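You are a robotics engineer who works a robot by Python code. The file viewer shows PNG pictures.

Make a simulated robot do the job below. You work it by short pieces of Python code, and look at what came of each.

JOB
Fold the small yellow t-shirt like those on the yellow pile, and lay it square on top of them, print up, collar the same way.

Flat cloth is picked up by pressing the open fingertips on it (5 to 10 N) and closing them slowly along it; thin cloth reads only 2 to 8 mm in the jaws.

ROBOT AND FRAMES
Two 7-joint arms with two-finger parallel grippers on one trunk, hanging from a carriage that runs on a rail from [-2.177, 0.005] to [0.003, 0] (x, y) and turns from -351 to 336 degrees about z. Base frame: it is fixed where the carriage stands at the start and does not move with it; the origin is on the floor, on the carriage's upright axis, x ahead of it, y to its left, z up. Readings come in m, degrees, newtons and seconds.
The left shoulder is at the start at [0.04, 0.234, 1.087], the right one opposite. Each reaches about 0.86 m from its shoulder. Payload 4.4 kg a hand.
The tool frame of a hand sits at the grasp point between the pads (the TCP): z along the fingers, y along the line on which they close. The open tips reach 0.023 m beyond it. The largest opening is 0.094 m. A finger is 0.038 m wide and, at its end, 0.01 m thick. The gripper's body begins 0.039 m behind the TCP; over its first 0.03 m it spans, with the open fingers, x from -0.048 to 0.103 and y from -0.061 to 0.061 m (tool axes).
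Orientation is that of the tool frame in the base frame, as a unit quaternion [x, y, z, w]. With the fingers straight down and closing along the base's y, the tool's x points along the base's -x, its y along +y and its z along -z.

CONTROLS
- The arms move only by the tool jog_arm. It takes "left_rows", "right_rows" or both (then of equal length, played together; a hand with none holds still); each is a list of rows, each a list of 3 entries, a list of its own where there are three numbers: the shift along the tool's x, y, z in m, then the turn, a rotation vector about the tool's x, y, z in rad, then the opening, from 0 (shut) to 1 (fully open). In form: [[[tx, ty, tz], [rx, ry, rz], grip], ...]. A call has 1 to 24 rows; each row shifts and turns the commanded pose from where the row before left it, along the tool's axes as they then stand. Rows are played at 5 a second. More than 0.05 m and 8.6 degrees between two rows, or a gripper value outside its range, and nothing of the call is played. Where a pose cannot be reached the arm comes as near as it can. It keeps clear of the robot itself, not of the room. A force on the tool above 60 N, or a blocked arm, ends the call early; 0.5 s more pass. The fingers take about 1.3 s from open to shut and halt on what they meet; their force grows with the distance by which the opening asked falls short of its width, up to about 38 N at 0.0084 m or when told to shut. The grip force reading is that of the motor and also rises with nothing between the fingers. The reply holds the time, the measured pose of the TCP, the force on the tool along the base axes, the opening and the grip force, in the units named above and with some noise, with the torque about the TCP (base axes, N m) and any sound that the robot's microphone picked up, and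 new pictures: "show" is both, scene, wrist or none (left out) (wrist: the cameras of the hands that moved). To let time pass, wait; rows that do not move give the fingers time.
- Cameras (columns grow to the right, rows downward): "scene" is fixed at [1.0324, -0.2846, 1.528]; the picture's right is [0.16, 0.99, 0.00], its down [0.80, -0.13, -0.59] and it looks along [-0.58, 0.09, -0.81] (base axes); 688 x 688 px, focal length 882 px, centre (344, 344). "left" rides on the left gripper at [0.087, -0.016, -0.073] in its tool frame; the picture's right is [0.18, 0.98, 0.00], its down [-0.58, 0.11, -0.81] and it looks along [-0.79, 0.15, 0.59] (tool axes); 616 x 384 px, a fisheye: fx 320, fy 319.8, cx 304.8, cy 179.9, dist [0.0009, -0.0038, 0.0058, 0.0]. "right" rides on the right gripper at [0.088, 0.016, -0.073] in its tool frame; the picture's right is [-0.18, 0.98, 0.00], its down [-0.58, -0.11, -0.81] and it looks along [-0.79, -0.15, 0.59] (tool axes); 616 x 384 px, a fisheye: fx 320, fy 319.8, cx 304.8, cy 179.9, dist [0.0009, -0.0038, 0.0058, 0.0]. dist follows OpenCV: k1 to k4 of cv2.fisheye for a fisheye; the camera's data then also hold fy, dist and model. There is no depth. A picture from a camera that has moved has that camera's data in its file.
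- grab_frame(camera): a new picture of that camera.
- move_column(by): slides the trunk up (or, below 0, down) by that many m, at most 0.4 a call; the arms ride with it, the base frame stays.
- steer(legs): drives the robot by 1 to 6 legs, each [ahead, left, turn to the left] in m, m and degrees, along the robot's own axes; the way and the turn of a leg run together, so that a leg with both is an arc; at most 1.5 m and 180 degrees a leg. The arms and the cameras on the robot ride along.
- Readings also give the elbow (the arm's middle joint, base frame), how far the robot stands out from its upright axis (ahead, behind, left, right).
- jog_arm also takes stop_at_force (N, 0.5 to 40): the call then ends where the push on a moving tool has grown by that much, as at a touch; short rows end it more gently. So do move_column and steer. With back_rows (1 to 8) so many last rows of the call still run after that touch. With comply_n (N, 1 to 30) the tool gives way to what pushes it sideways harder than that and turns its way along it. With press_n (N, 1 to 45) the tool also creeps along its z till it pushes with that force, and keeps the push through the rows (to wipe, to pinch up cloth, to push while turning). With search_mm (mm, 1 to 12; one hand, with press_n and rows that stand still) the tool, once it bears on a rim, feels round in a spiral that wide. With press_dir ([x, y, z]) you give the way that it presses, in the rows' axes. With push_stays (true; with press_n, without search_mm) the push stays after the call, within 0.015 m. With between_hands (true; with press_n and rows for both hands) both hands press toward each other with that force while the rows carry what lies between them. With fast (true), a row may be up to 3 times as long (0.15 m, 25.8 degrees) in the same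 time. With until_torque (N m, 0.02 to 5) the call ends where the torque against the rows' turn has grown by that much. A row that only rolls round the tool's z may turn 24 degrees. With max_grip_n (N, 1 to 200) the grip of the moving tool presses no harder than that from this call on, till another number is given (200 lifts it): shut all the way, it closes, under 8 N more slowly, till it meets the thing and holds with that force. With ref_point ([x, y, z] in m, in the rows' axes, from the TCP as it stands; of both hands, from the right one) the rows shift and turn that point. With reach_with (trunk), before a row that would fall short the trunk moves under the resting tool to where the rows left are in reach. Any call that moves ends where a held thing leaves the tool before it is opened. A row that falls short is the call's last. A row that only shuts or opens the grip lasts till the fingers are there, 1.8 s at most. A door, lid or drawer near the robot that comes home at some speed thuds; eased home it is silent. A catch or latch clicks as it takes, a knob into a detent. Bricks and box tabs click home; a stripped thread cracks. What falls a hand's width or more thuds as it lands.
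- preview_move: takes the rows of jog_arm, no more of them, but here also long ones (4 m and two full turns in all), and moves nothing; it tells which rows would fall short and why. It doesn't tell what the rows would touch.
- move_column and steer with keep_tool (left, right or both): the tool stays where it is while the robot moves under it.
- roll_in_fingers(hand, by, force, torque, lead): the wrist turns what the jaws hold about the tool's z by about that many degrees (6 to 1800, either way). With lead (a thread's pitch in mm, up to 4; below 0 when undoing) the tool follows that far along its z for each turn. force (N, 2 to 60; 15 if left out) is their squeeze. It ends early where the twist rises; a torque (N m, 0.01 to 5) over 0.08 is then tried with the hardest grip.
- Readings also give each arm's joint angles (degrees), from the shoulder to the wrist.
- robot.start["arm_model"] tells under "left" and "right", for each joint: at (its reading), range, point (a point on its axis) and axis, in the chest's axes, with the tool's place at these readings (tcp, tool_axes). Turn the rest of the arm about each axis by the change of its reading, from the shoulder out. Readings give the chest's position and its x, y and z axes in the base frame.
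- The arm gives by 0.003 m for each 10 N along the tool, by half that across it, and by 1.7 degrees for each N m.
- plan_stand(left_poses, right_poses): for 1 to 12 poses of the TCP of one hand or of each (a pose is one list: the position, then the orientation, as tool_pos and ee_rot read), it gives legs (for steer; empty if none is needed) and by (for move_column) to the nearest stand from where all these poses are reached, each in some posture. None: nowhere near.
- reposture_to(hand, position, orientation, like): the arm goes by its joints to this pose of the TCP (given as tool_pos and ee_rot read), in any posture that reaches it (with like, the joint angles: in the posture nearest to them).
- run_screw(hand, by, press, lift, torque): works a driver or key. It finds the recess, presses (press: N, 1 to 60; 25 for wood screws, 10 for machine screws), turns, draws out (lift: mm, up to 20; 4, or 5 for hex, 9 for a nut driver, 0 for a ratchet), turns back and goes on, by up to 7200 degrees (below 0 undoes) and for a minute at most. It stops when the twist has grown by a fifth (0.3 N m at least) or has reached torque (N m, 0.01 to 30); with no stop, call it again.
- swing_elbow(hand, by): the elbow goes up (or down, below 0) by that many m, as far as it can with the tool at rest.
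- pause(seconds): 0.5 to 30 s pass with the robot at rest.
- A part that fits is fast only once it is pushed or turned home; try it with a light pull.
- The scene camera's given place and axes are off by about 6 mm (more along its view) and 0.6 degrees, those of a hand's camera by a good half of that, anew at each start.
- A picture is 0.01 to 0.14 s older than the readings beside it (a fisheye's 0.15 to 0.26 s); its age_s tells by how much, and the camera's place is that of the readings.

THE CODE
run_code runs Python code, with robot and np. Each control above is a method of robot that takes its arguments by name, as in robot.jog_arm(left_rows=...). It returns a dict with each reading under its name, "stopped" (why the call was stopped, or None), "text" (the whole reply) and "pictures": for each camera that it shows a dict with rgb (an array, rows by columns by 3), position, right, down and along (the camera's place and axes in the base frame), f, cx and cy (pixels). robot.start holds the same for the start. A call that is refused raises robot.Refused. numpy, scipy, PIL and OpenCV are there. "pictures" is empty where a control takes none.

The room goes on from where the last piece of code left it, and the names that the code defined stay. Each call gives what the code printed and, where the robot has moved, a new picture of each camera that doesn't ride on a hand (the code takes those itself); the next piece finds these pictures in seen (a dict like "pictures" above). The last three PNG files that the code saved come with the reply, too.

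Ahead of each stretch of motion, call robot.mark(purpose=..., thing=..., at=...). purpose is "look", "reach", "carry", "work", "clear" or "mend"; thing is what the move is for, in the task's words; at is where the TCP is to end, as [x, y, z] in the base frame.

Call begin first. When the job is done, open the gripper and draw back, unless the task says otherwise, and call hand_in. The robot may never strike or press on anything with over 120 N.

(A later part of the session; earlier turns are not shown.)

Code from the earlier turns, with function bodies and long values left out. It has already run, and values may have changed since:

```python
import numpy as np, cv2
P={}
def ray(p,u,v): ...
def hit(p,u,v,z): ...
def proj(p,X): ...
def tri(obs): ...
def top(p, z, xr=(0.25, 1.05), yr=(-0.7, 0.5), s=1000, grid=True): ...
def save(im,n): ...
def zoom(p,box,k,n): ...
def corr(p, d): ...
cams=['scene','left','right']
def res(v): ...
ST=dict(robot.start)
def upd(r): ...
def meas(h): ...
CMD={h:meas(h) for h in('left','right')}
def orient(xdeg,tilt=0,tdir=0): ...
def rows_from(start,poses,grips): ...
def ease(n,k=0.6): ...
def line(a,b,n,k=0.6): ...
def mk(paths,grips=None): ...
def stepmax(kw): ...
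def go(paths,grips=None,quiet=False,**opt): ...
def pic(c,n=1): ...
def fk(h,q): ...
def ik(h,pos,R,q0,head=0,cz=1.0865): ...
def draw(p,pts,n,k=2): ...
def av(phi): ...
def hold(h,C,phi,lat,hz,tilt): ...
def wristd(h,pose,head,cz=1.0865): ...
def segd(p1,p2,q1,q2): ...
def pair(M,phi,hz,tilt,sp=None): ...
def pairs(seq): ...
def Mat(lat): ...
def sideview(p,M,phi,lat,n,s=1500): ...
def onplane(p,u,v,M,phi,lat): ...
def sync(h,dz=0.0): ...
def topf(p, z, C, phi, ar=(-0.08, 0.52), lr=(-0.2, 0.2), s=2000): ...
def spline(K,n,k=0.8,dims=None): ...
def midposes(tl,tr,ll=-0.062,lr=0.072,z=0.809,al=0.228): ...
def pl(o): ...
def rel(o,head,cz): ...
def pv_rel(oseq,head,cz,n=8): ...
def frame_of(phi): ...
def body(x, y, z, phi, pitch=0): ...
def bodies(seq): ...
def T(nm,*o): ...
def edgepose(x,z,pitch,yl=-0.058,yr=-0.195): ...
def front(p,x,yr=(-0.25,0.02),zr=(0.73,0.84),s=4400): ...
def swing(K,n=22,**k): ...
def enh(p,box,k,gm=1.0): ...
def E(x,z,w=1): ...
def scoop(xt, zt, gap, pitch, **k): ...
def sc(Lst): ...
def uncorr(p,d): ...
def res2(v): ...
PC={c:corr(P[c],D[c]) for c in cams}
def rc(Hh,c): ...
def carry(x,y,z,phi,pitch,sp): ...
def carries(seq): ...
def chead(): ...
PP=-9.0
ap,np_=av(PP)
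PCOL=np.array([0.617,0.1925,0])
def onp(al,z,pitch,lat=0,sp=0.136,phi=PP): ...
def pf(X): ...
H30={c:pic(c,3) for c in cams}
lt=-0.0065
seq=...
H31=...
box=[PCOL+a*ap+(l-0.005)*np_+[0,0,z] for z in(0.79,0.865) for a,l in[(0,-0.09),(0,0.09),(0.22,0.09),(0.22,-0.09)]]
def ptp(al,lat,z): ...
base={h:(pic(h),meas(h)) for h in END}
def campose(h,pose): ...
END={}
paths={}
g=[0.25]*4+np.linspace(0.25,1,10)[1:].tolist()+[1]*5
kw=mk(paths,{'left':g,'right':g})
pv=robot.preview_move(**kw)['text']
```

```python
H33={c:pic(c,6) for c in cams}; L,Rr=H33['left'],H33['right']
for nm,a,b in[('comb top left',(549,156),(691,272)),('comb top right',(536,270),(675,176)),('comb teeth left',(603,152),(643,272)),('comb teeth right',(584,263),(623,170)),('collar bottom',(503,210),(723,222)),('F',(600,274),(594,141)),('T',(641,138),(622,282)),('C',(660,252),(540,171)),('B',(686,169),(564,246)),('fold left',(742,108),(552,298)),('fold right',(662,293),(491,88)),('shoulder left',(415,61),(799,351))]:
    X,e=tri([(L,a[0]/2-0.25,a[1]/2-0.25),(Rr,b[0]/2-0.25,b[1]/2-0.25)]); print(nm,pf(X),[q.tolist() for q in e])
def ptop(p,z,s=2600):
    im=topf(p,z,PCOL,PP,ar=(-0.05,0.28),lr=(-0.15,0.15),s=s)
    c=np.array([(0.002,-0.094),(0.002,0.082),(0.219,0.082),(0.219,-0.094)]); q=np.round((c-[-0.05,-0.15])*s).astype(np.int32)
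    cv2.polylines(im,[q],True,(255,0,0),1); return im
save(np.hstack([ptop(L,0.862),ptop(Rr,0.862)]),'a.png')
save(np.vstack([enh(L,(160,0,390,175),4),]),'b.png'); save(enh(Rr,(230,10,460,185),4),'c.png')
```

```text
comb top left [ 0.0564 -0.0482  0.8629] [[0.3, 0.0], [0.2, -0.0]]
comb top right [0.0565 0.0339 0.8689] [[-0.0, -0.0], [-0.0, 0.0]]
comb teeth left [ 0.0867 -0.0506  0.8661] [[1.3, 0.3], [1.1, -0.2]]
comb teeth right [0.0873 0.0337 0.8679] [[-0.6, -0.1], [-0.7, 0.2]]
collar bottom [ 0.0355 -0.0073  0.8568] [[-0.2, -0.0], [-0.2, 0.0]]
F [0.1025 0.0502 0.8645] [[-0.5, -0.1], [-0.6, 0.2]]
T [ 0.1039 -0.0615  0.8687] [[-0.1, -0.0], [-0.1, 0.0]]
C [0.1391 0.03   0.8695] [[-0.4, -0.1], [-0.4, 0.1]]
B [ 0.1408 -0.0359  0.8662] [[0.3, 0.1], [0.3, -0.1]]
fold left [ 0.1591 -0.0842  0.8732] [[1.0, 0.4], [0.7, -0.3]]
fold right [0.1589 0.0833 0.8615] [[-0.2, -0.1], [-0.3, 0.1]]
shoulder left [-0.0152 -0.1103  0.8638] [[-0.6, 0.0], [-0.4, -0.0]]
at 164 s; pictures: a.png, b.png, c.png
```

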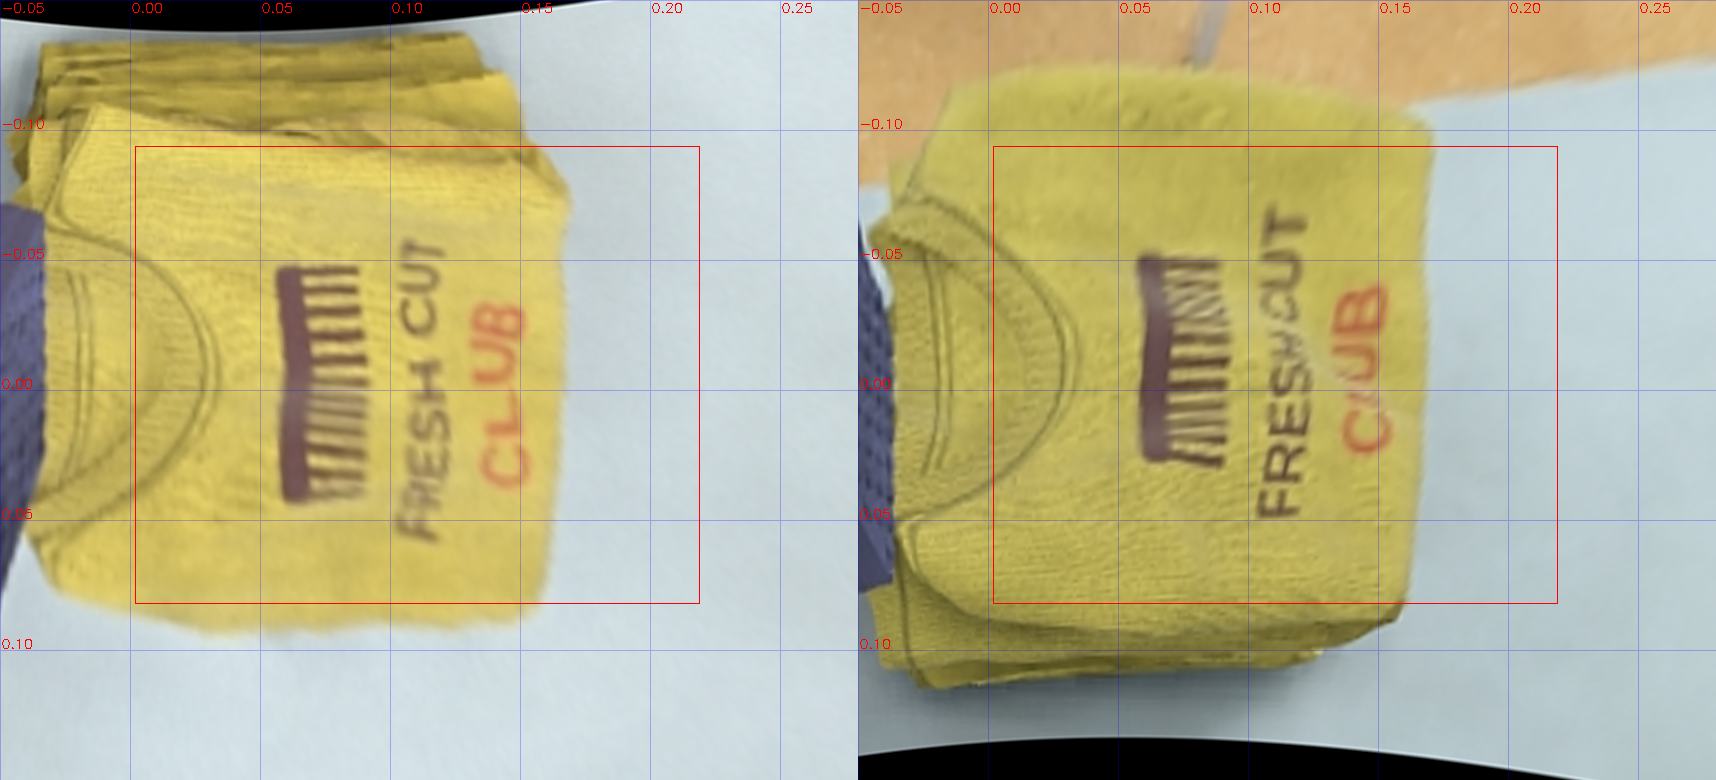

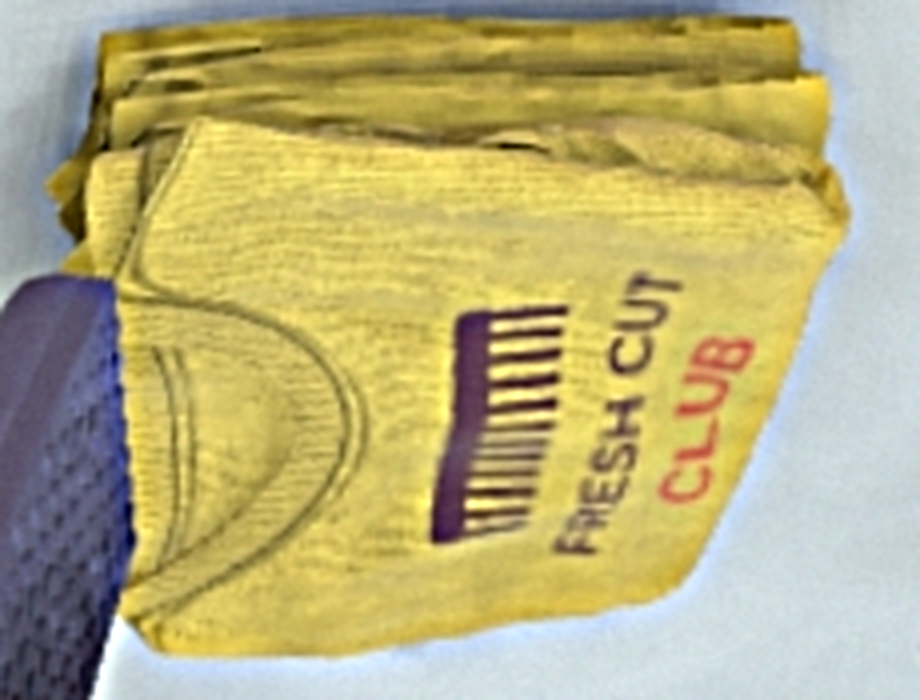

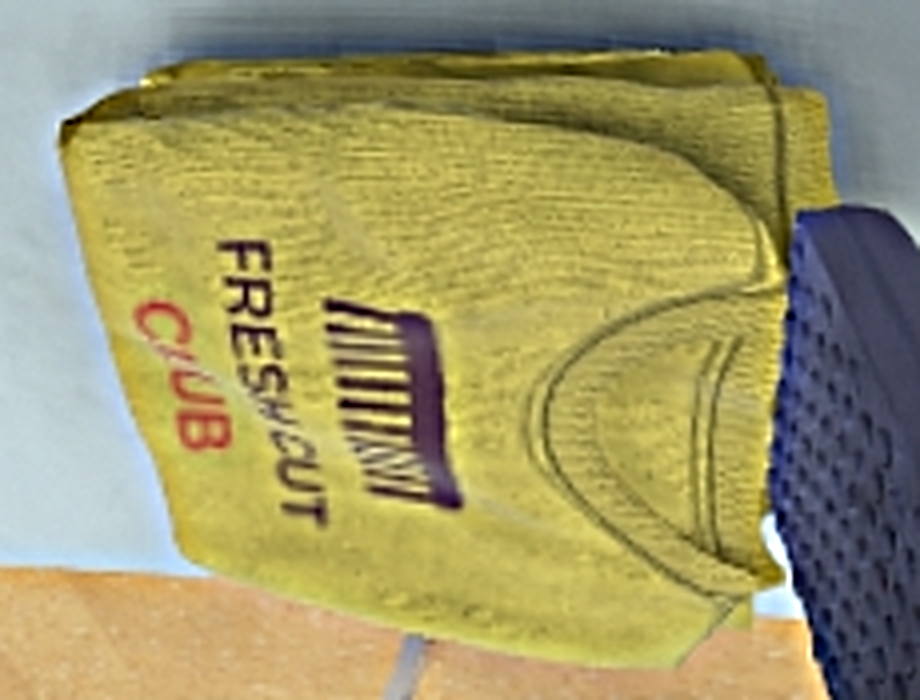

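```python
save(np.hstack([enh(P['scene'],(640,300,688,430),7),enh(H30['scene'],(640,300,688,430),7),enh(H31['scene'],(640,300,688,430),7),enh(H33['scene'],(640,300,688,430),7)]),'a.png')
# corners of the pile's own shirts before (H30) and after (H31) the fingers slid out, at known heights
for nm,c,a,b,z in[('bottom tipL','left',(219,290),(292,200),0.790),('bottom hem cornerL','left',(217,63),(303,15),0.787),('top tipL','left',(393,345),(428,252),0.832),('top hem cornerL','left',(400,100),(443,55),0.829),
                  ('bottom tipR','right',(1018,342),(934,182),0.790),('bottom hem cornerR','right',(1029,175),(908,38),0.787),('top tipR','right',(850,372),(791,217),0.832)]:
    A_=hit(H30[c],a[0]/2-0.25,a[1]/2-0.25,z); B_=hit(H31[c],b[0]/2-0.25,b[1]/2-0.25,z); print(nm,pf(A_),pf(B_),np.round(pf(B_)-pf(A_),4)[:2])
save(np.hstack([ptop(L,0.79),ptop(Rr,0.79)]),'b.png')
save(np.hstack([ptop(PC['left'],0.79),ptop(L,0.835)]),'c.png')
```

```text
bottom tipL [ 7.00e-04 -6.02e-02  7.90e-01] [-0.0507 -0.0558  0.79  ] [-0.0514  0.0044]
bottom hem cornerL [ 0.0187 -0.1039  0.787 ] [-0.0364 -0.1012  0.787 ] [-0.0551  0.0027]
top tipL [ 0.0028 -0.0591  0.832 ] [-0.0487 -0.0558  0.832 ] [-0.0515  0.0033]
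top hem cornerL [ 0.016  -0.1053  0.829 ] [-0.0394 -0.1022  0.829 ] [-0.0554  0.0031]
bottom tipR [-0.0073  0.0418  0.79  ] [-0.0487  0.0454  0.79  ] [-0.0414  0.0036]
bottom hem cornerR [0.0085 0.0753 0.787 ] [-0.03    0.0772  0.787 ] [-0.0385  0.0019]
top tipR [-0.0027  0.0471  0.832 ] [-0.0442  0.0483  0.832 ] [-0.0415  0.0012]
at 164 s; pictures: a.png, b.png, c.png
```

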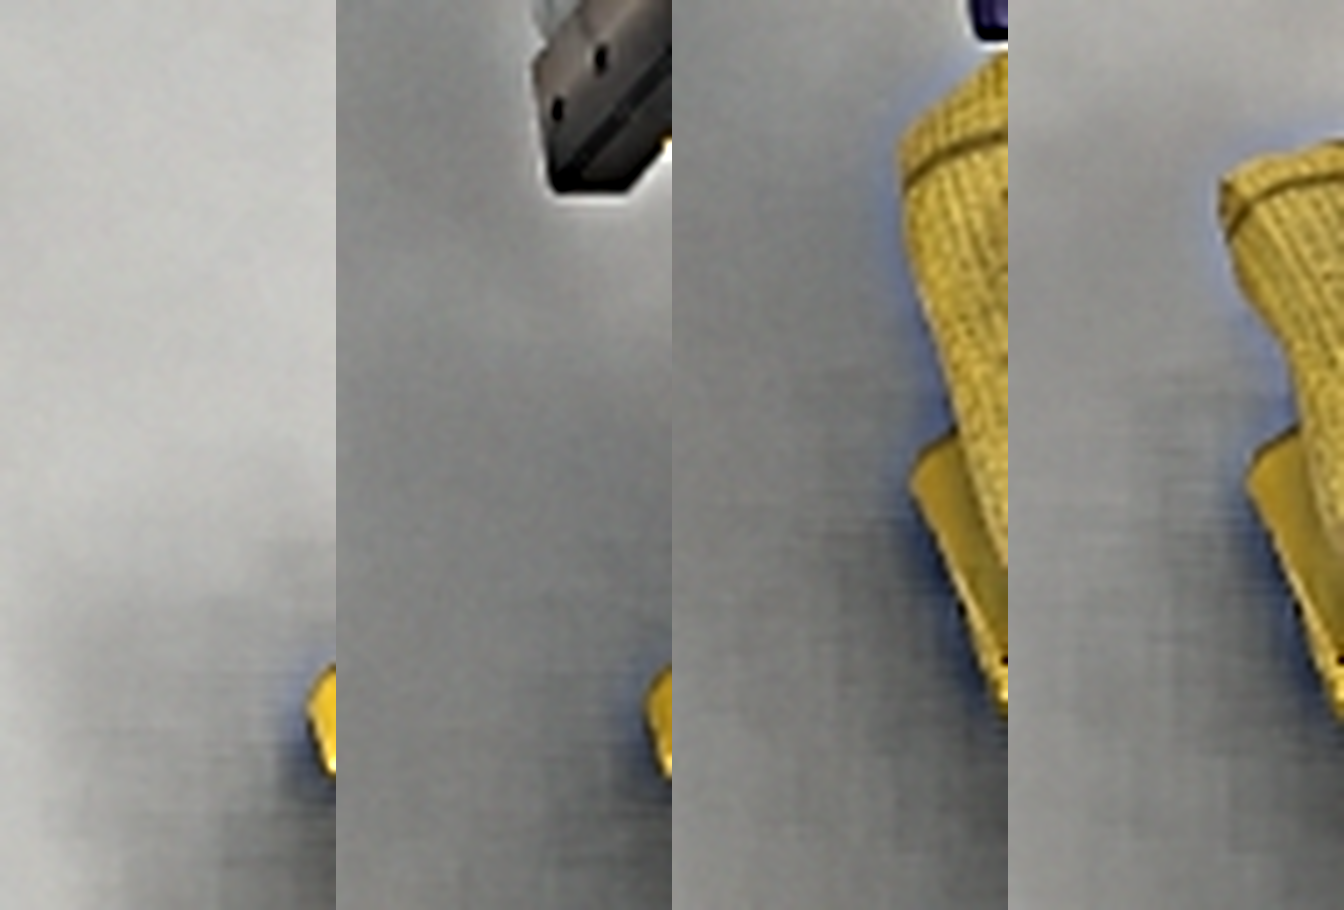

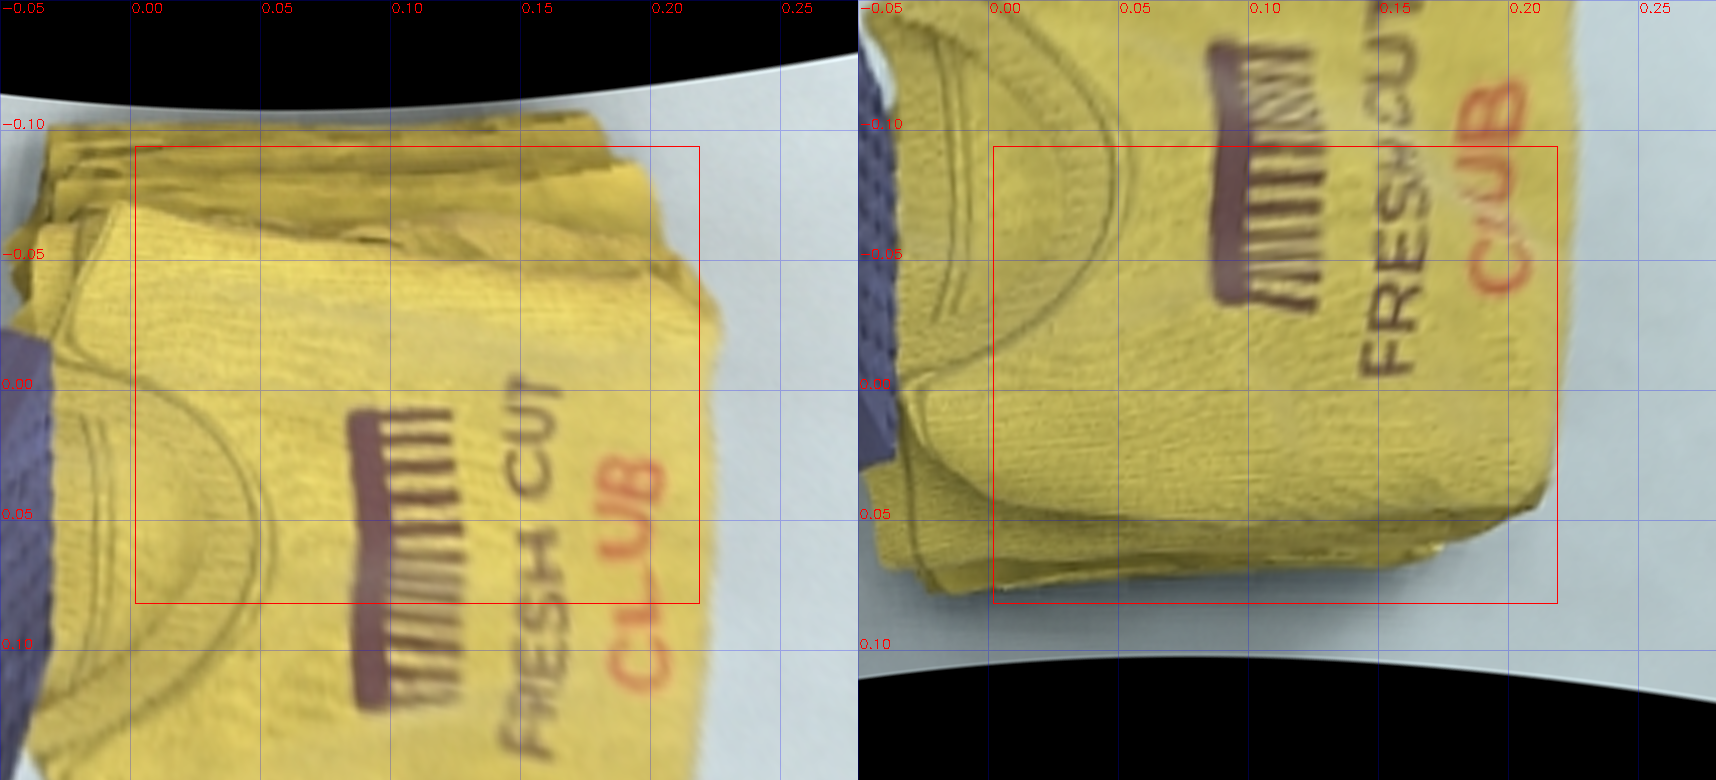

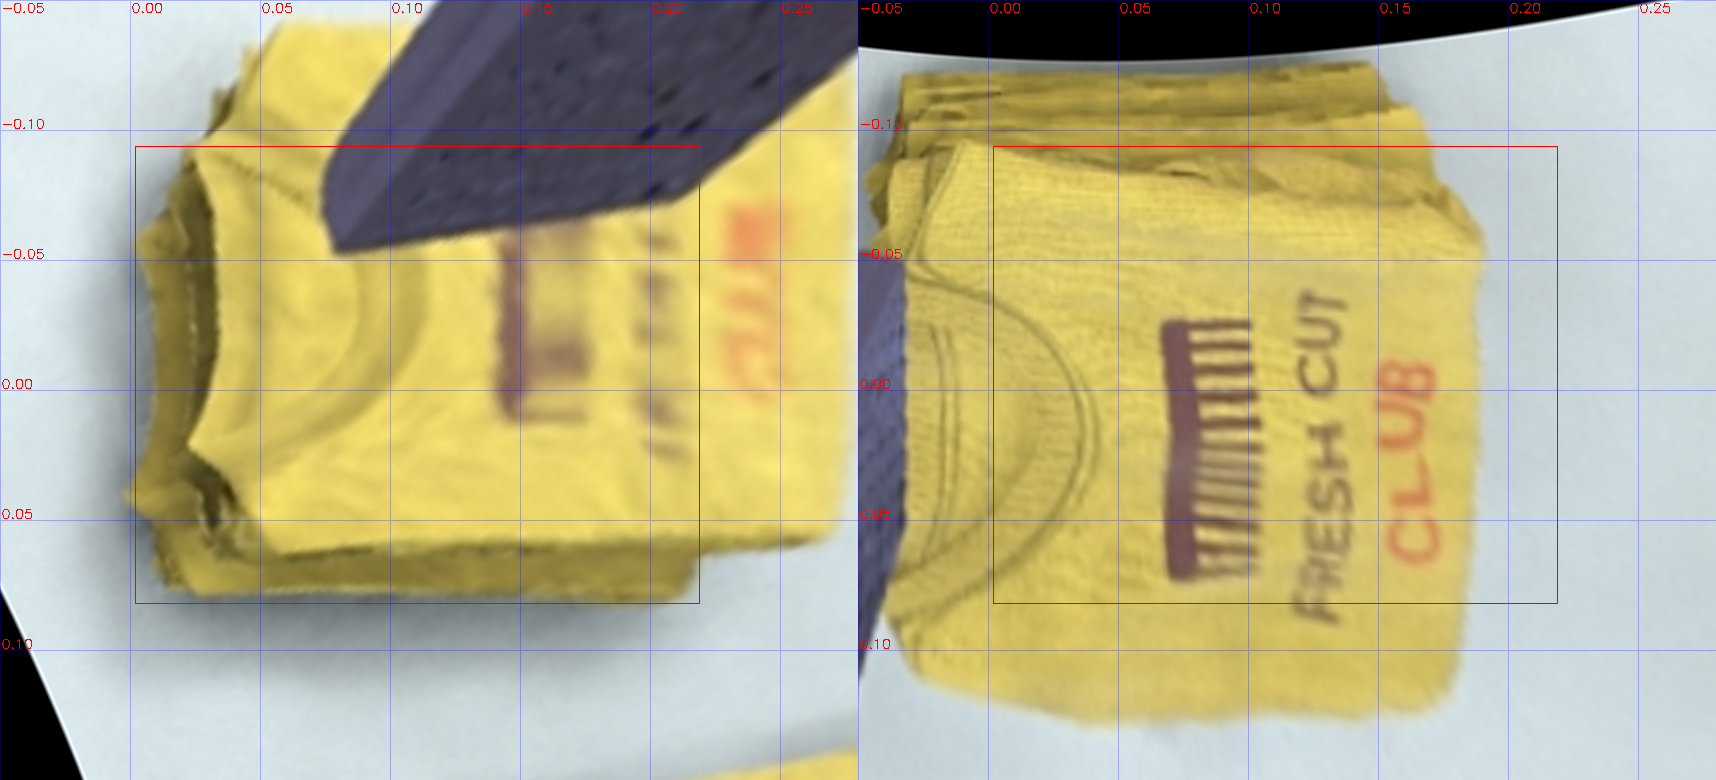

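```python
Rp=orient(PP+90,48,PP)
W=np.array([[*CMD['left'][0],20],[0.575,0.305,1.01,30],[0.515,0.245,0.93,42],[*ptp(-0.112,-0.012,0.85),48],[*ptp(-0.102,-0.012,0.815),48]])
sq=spline(W,18,0.8,dims=[0,1,2]); paths={'left':[(s[:3],orient(PP+90,s[3],PP)) for s in sq]}
g=np.linspace(1,0.06,11)[1:].tolist()+[0.06]*8
test={'left':paths['left']+[(ptp(a,-0.010,0.815),Rp) for a in(-0.08,-0.06,-0.04,-0.02)]}
print(stepmax(mk(paths))); pv=robot.preview_move(**mk(test))['text']; print(pv)
if pv.startswith('every row'):
    robot.mark(purpose='mend',thing='yellow pile: push it back to where it stood',at=[float(v) for v in ptp(-0.03,-0.010,0.815)])
    r=go(paths,{'left':g})
    H34={c:pic(c,2) for c in cams}
    draw(H34['left'],[],'a.png');draw(H34['right'],[],'b.png')
```

```text
{'left_rows': (np.float64(0.0283), np.float64(2.9), 18)}
every row is in reach
t: 168.4
left_tool_pos: [0.5153, 0.2189, 0.8122]
left_ee_rot: [0.694, 0.596, 0.262, 0.307]
left_wrist_force: [-1.6, 0.3, 1.6]
left_wrist_torque: [-0.04, 0.05, -0.21]
left_finger_gap: 0.006
left_grip_force: 0.1
left_joint angles: [35.1, 35.6, -54.3, 112.0, 18.1, -65.2, -46.1]
left_elbow: [0.166, 0.464, 0.876]
right_tool_pos: [0.5903, 0.0334, 1.0593]
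right_ee_rot: [-0.642, 0.747, -0.132, 0.114]
right_wrist_force: [-0.9, 1.6, 2.8]
right_wrist_torque: [-0.32, -0.05, -0.02]
right_finger_gap: 0.0937
right_grip_force: 0.1
right_joint angles: [90.4, 20.1, -76.7, 91.0, 70.0, -102.0, -5.8]
right_elbow: [0.451, -0.265, 1.136]
left joints allow a turn about the tool's z of: [210.0, -160.0]
trunk travel left (down, up): [-0.263, 0.507]
robot x, y, heading: [-0.0004, -0.0005, 9.4]
stands out: [0.65, 0.09, 0.51, 0.41]
chest position: [-0.0, 0.0001, 1.1263]
chest axes: [[0.9871, 0.1604, 0.0], [-0.1604, 0.9871, 0.0001], [0.0, -0.0001, 1.0]]
left off aim mm [-2.8 -1.4 -2.8] deg 0.48
at 168 s; pictures: scene, a.png, b.png
```

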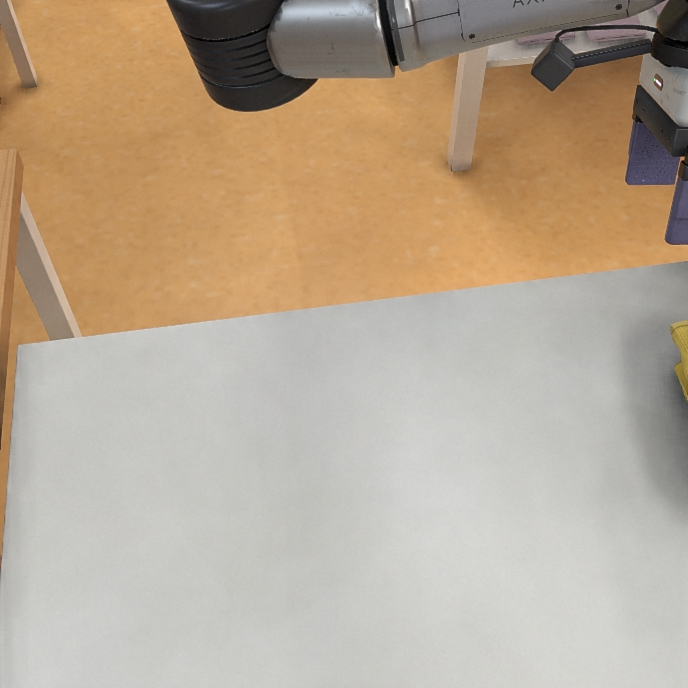

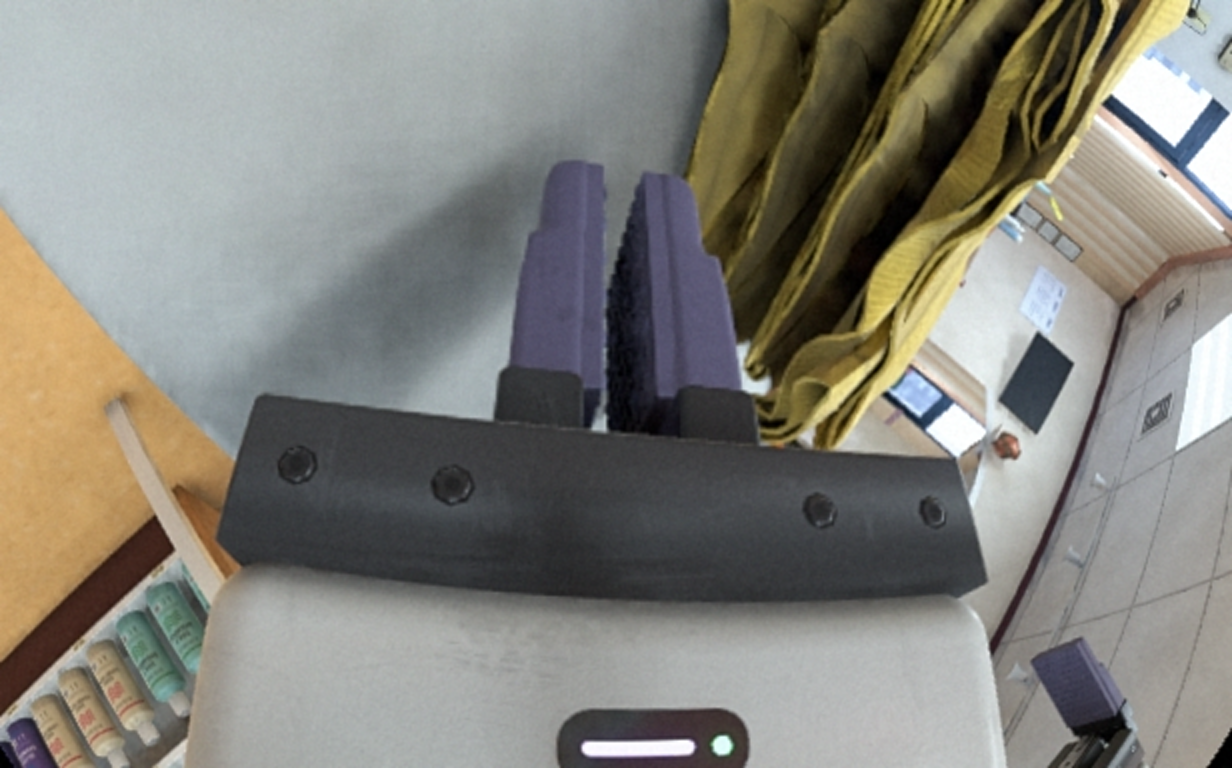

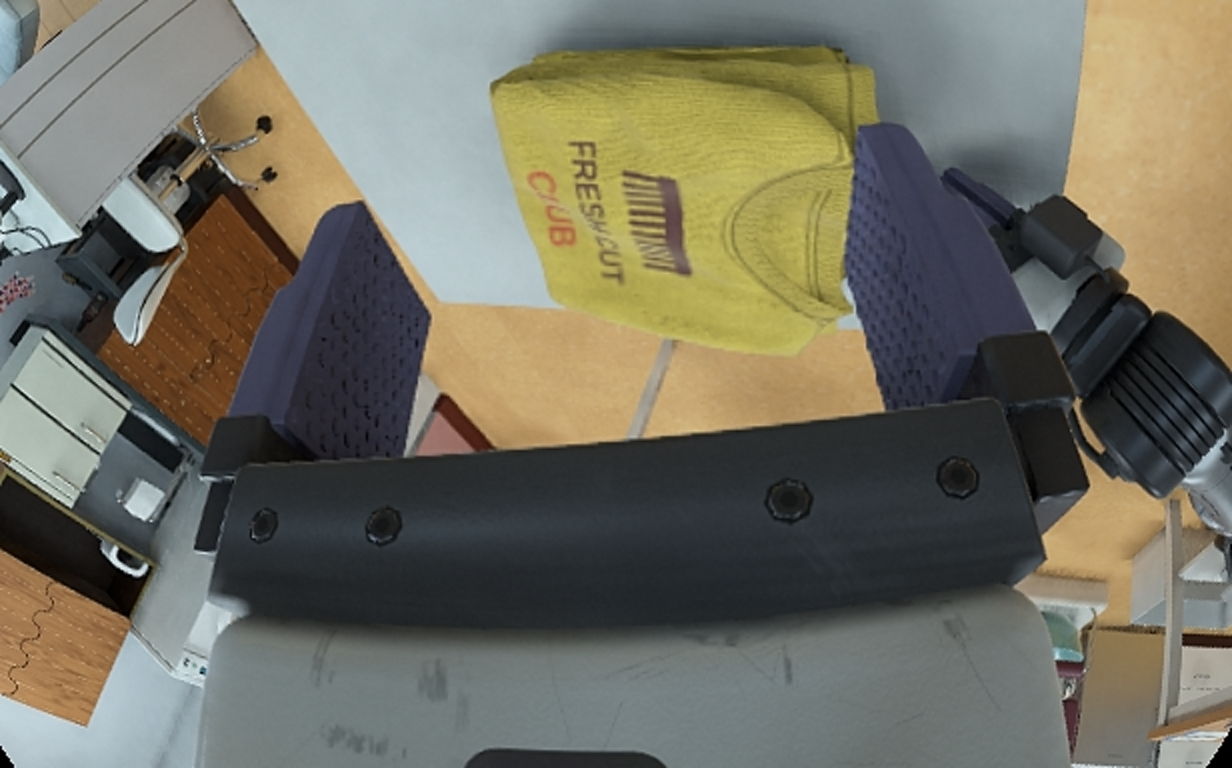

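```python
paths={'left':line(CMD['left'],(ptp(-0.030,-0.011,0.815),Rp),14,0.5)}
r=go(paths,stop_at_force=12)
H35={c:pic(c,3) for c in cams}
def shift(pa,pb,z=0.866,ar=(0.045,0.155),lr=(-0.07,0.06)):
    s=2000; A_=topf(pa,z,PCOL,PP,ar=(-0.08,0.3),lr=(-0.15,0.15),s=s); B_=topf(pb,z,PCOL,PP,ar=(-0.08,0.3),lr=(-0.15,0.15),s=s)
    t=A_[int((lr[0]+0.15)*s):int((lr[1]+0.15)*s),int((ar[0]+0.08)*s):int((ar[1]+0.08)*s),1]
    m=cv2.matchTemplate(B_[...,1],t,cv2.TM_CCOEFF_NORMED); _,v,_,l=cv2.minMaxLoc(m)
    return round(l[0]/s-0.08-ar[0],4),round(l[1]/s-0.15-lr[0],4),round(v,2)
print('shift of the print',shift(H33['right'],H35['right']))
save(np.hstack([enh(P['scene'],(640,300,688,430),7),enh(H35['scene'],(640,300,688,430),7)]),'c.png')
draw(H35['left'],[],'a.png');draw(H35['right'],[],'b.png')
```

```text
t: 171.9
left_tool_pos: [0.5851, 0.2071, 0.8131]
left_ee_rot: [0.695, 0.595, 0.263, 0.306]
left_wrist_force: [-1.4, 0.6, 4.3]
left_wrist_torque: [-0.25, 0.04, -0.06]
left_finger_gap: 0.006
left_grip_force: 0.4
left_joint angles: [41.8, 28.4, -55.2, 98.0, 21.1, -61.5, -50.6]
left_elbow: [0.215, 0.43, 0.884]
right_tool_pos: [0.5901, 0.0335, 1.0592]
right_ee_rot: [-0.642, 0.747, -0.132, 0.114]
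right_wrist_force: [-0.7, 1.6, 2.4]
right_wrist_torque: [-0.37, -0.03, -0.04]
right_finger_gap: 0.0937
right_grip_force: 0.0
right_joint angles: [90.3, 20.1, -76.7, 91.0, 70.0, -102.0, -5.8]
right_elbow: [0.451, -0.265, 1.136]
left joints allow a turn about the tool's z of: [210.0, -150.0]
trunk travel left (down, up): [-0.263, 0.507]
robot x, y, heading: [-0.0004, -0.0005, 9.4]
stands out: [0.65, 0.09, 0.47, 0.41]
chest position: [-0.0001, 0.0002, 1.1263]
chest axes: [[0.9871, 0.1604, -0.0001], [-0.1604, 0.9871, 0.0001], [0.0001, -0.0001, 1.0]]
left off aim mm [-4.  -1.  -1.9] deg 0.45
shift of the print (0.0385, 0.005, 0.86)
at 172 s; pictures: scene, c.png, a.png, b.png
```

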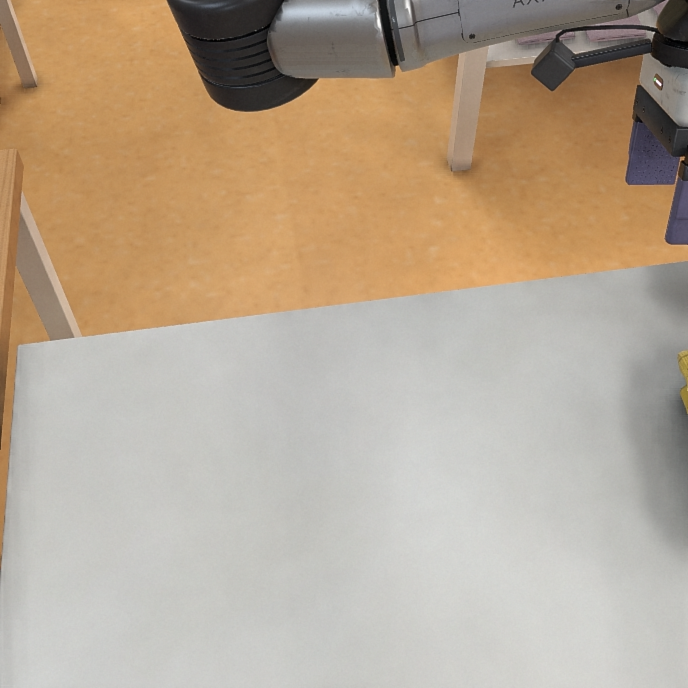

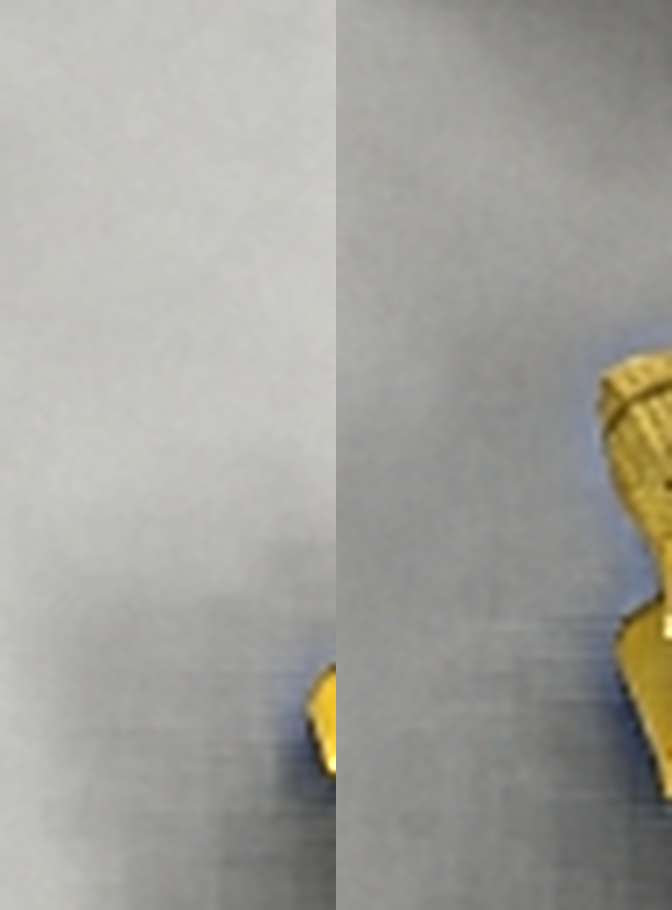

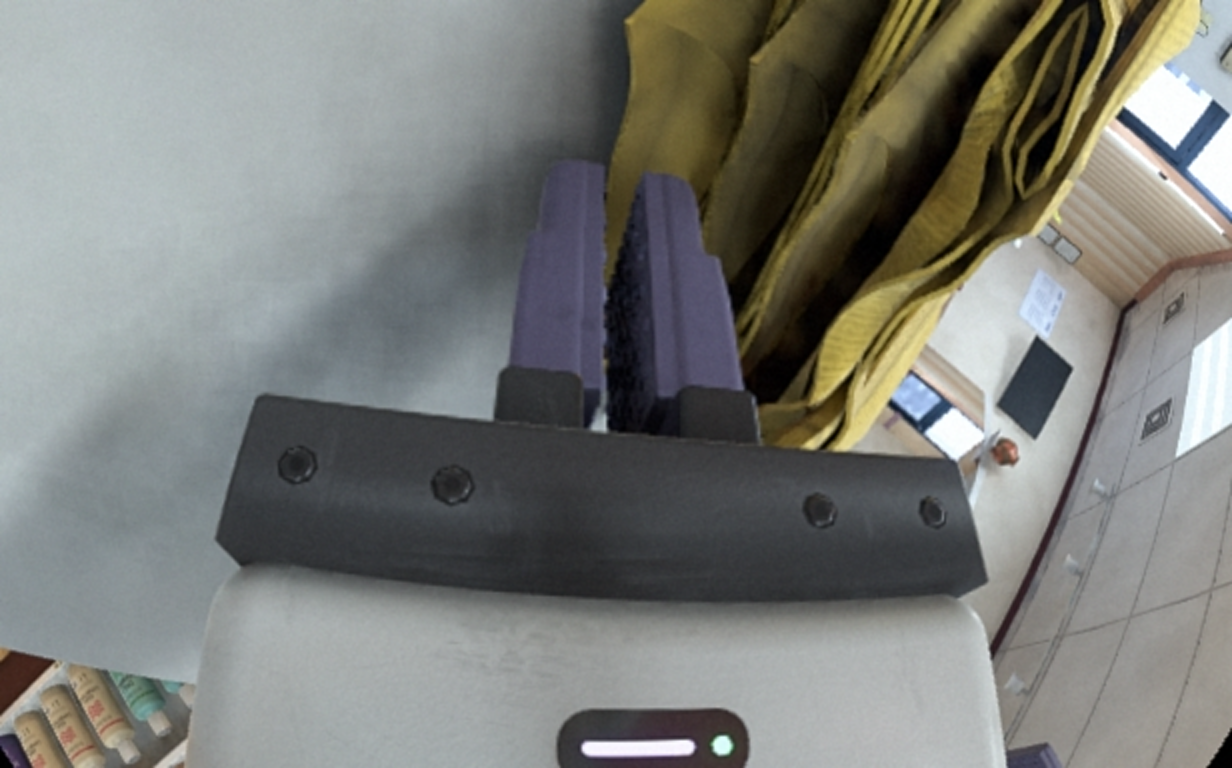

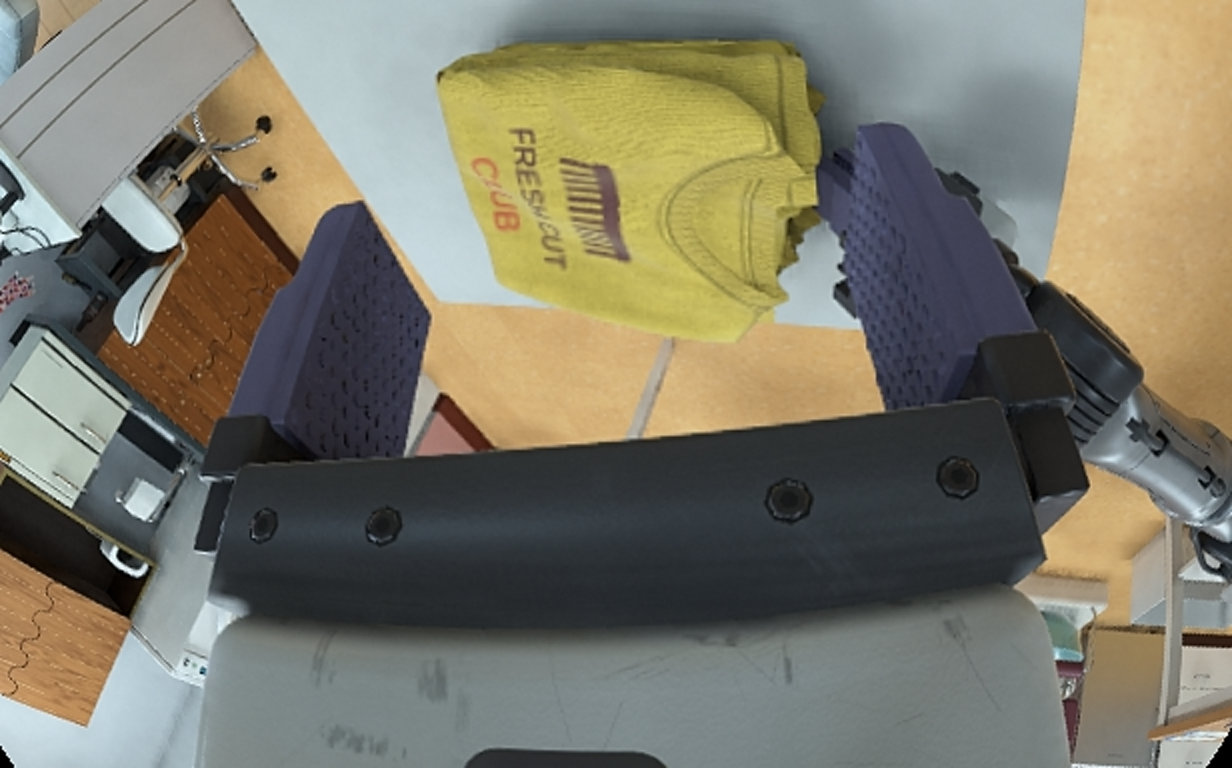

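```python
r=go({'left':line(CMD['left'],(ptp(-0.0215,-0.011,0.815),Rp),3,0.8)},stop_at_force=12,quiet=True); print(r['stopped'],r['left_wrist_force'])
W=np.array([[*CMD['left'][0],48],[*ptp(-0.06,-0.011,0.818),48],[*ptp(-0.095,-0.02,0.85),46],[*ptp(-0.10,-0.06,0.93),38],[*ptp(-0.06,-0.12,1.02),27],[*ptp(-0.02,-0.155,1.06),20]])
sq=spline(W,20,0.8,dims=[0,1,2]); paths={'left':[(s[:3],orient(PP+90,s[3],PP)) for s in sq]}
g=[0.06]*8+np.linspace(0.06,1,10)[1:].tolist()+[1]*3
kw=mk(paths,{'left':g}); print(stepmax(kw)); pv=robot.preview_move(**kw)['text']; print(pv)
if pv.startswith('every row'):
    robot.mark(purpose='clear',thing='draw back from the yellow pile',at=[float(v) for v in paths['left'][-1][0]])
    r=go(paths,{'left':g})
    H36={c:pic(c,5) for c in cams}
    print('shift of the print',shift(H33['right'],H36['right']))
    save(np.hstack([ptop(H36['left'],0.862),ptop(H36['right'],0.862)]),'a.png')
    save(np.hstack([enh(H36['left'],(190,0,430,175),3),enh(H36['right'],(190,5,430,180),3)]),'b.png')
    save(np.hstack([enh(P['scene'],(640,300,688,430),5),enh(H36['scene'],(640,300,688,430),5)]),'c.png')
```

```text
left off aim mm [-4.  -0.9 -2. ] deg 0.29
None [-1.5, 0.5, 4.6]
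{'left_rows': (np.float64(0.0269), np.float64(2.5), 20)}
every row is in reach
t: 177.3
left_tool_pos: [0.6195, 0.3473, 1.0568]
left_ee_rot: [0.747, 0.643, 0.109, 0.128]
left_wrist_force: [0.2, -0.4, 0.1]
left_wrist_torque: [0.06, 0.08, 0.0]
left_finger_gap: 0.0939
left_grip_force: 0.0
left_joint angles: [75.0, 31.3, -48.1, 78.4, 61.9, -100.9, -73.5]
left_elbow: [0.296, 0.462, 1.061]
right_tool_pos: [0.5902, 0.0335, 1.0593]
right_ee_rot: [-0.642, 0.747, -0.132, 0.114]
right_wrist_force: [1.3, 1.8, 2.1]
right_wrist_torque: [-0.33, 0.05, -0.13]
right_finger_gap: 0.0937
right_grip_force: 0.0
right_joint angles: [90.4, 20.1, -76.7, 91.0, 70.0, -102.0, -5.8]
right_elbow: [0.451, -0.265, 1.136]
left joints allow a turn about the tool's z of: [100.0, -250.0]
trunk travel left (down, up): [-0.263, 0.507]
robot x, y, heading: [-0.0004, -0.0005, 9.4]
stands out: [0.73, 0.09, 0.49, 0.41]
chest position: [-0.0001, 0.0002, 1.1262]
chest axes: [[0.9871, 0.1604, -0.0001], [-0.1604, 0.9871, 0.0001], [0.0001, -0.0001, 1.0]]
left off aim mm [-2.  -1.4 -3.2] deg 0.77
shift of the print (0.0455, 0.0065, 0.82)
at 177 s; pictures: scene, a.png, b.png, c.png
```

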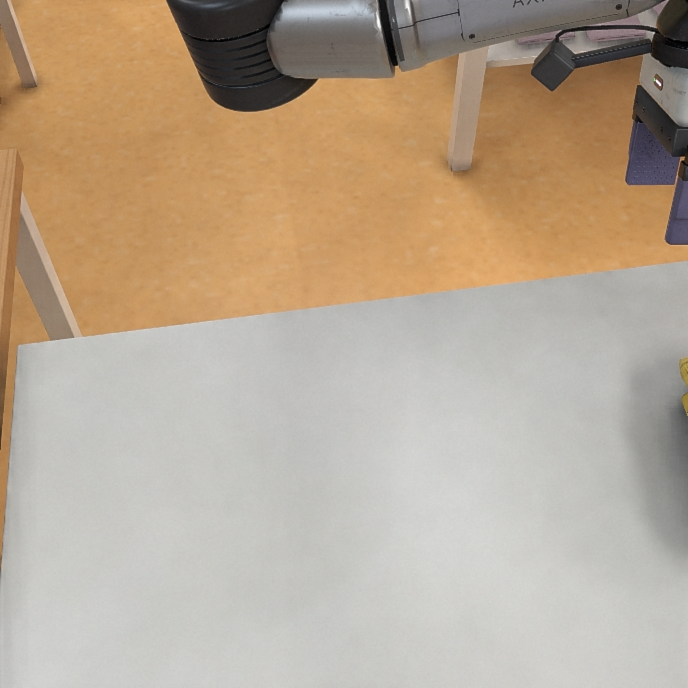

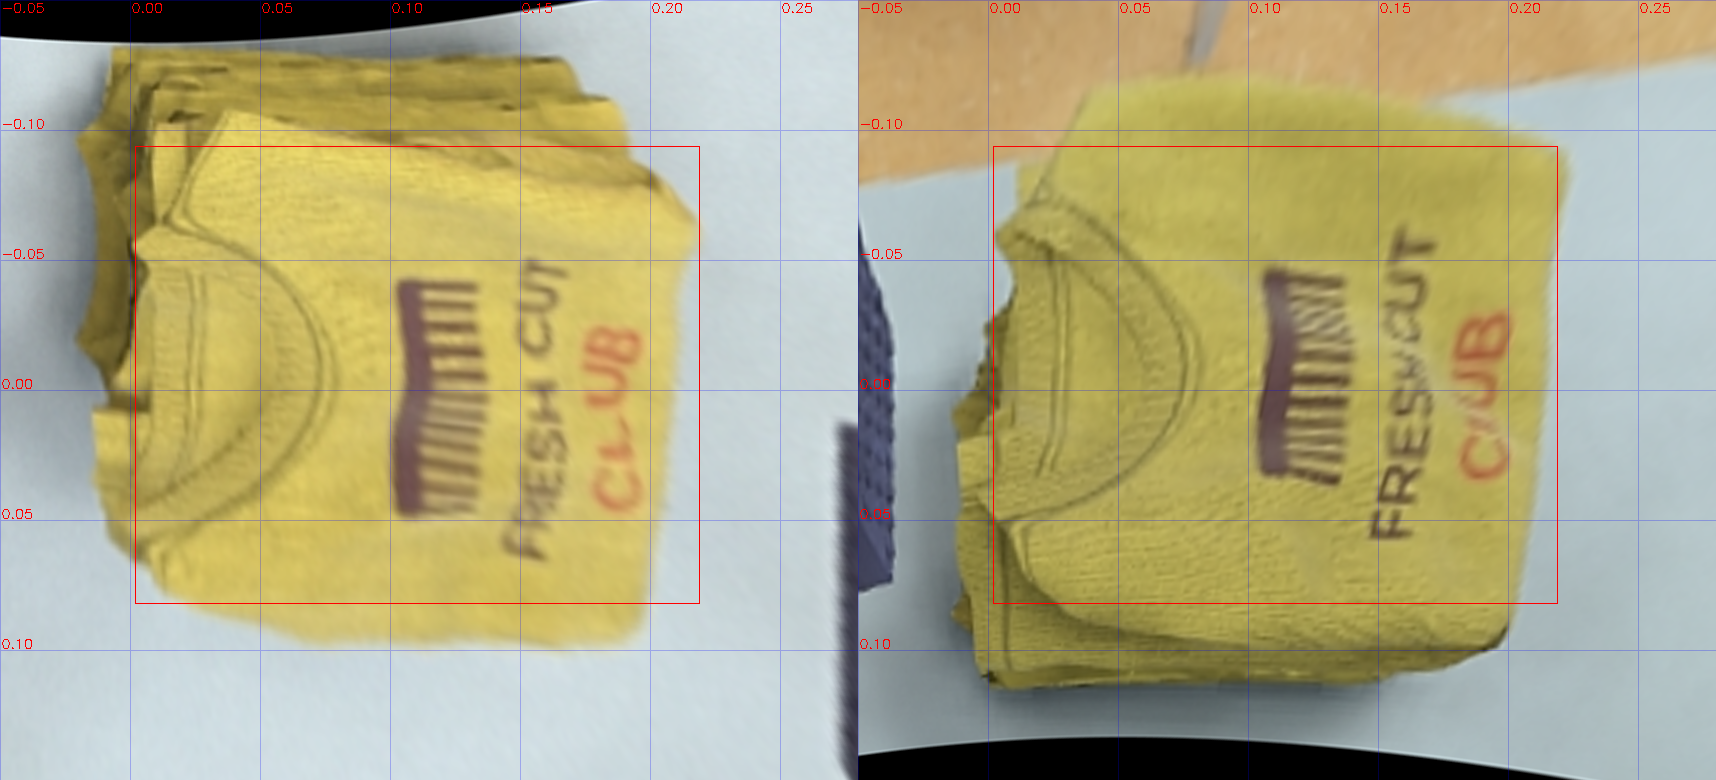

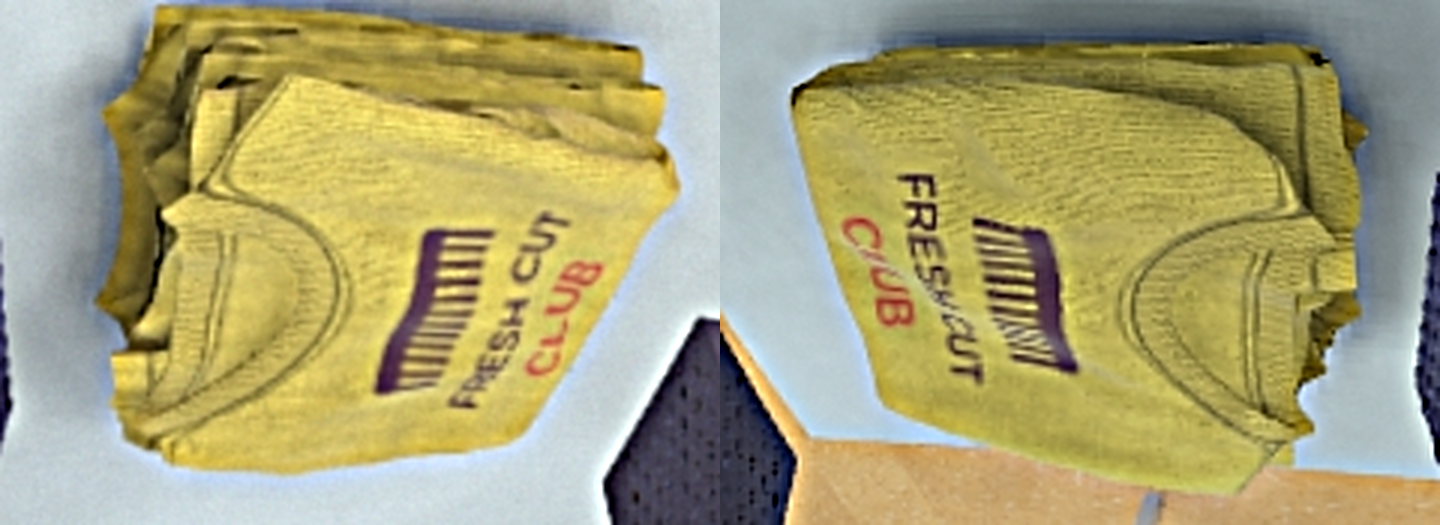

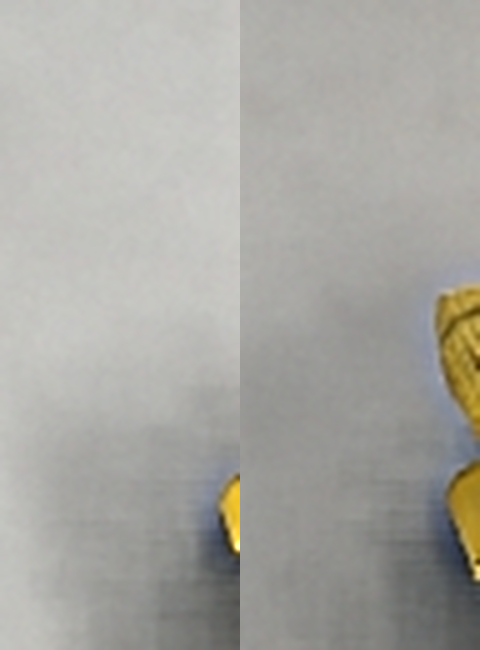

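```python
H37={c:pic(c,4) for c in cams}
print('moved since last picture',shift(H36['right'],H37['right'],ar=(0.09,0.2)))
def fromtop(p,al,lat,z=0.862): return proj(p,ptp(al,lat,z))
def px(c,r,second=False): return ((c-(858 if second else 0))/2600-0.05, r/2600-0.15)
Q={}
for nm,a,b in[('comb L',(399,279),(1265,268)),('comb R',(396,515),(1258,473)),('collar bottom',(338,368),(1203,362)),('shoulder L',(228,111),(1089,91)),('collar tip L',(135,240),(996,234)),('fold L',(698,228),(1570,165)),('fold R',(640,635),(1506,630))]:
    X,e=tri([(H36['left'],*fromtop(H36['left'],*px(*a))),(H36['right'],*fromtop(H36['right'],*px(*b,True)))]); Q[nm]=pf(X); print(nm,Q[nm],[q.tolist() for q in e])
for a,b in(('comb L','comb R'),('fold L','fold R')):
    d=Q[b]-Q[a]; print(a,b,'angle to the pile axis',round(np.degrees(np.arctan2(d[0],d[1])),1),'length',round(np.hypot(d[0],d[1]),3))
print('pile corner, start and now',hit(PC['scene'],684,402,0.79).round(4),hit(H37['scene'],681.5,398.5,0.79).round(4))
print(ST['left_finger_gap'],ST['right_finger_gap'])
```

```text
moved since last picture (-0.0005, -0.0005, 1.0)
comb L [ 0.1038 -0.0438  0.8641] [[1.2, 0.3], [1.0, -0.3]]
comb R [0.0981 0.0392 0.8704] [[0.7, 0.2], [0.9, -0.2]]
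collar bottom [ 0.0808 -0.009   0.8632] [[1.0, 0.2], [1.0, -0.2]]
shoulder L [ 0.0369 -0.1092  0.8659] [[0.8, 0.1], [0.5, -0.1]]
collar tip L [ 0.0023 -0.0585  0.8632] [[0.6, 0.0], [0.5, -0.0]]
fold L [ 0.2088 -0.0695  0.8739] [[1.6, 0.8], [1.3, -0.7]]
fold R [0.1965 0.0935 0.8633] [[0.7, 0.3], [0.9, -0.4]]
comb L comb R angle to the pile axis -3.9 length 0.083
fold L fold R angle to the pile axis -4.3 length 0.163
pile corner, start and now [0.628  0.1145 0.79  ] [0.6238 0.1137 0.79  ]
0.0939 0.0937
at 177 s; pictures: none, as the robot has not moved
```

Request:
hand_in()

```text
Handed in.
```

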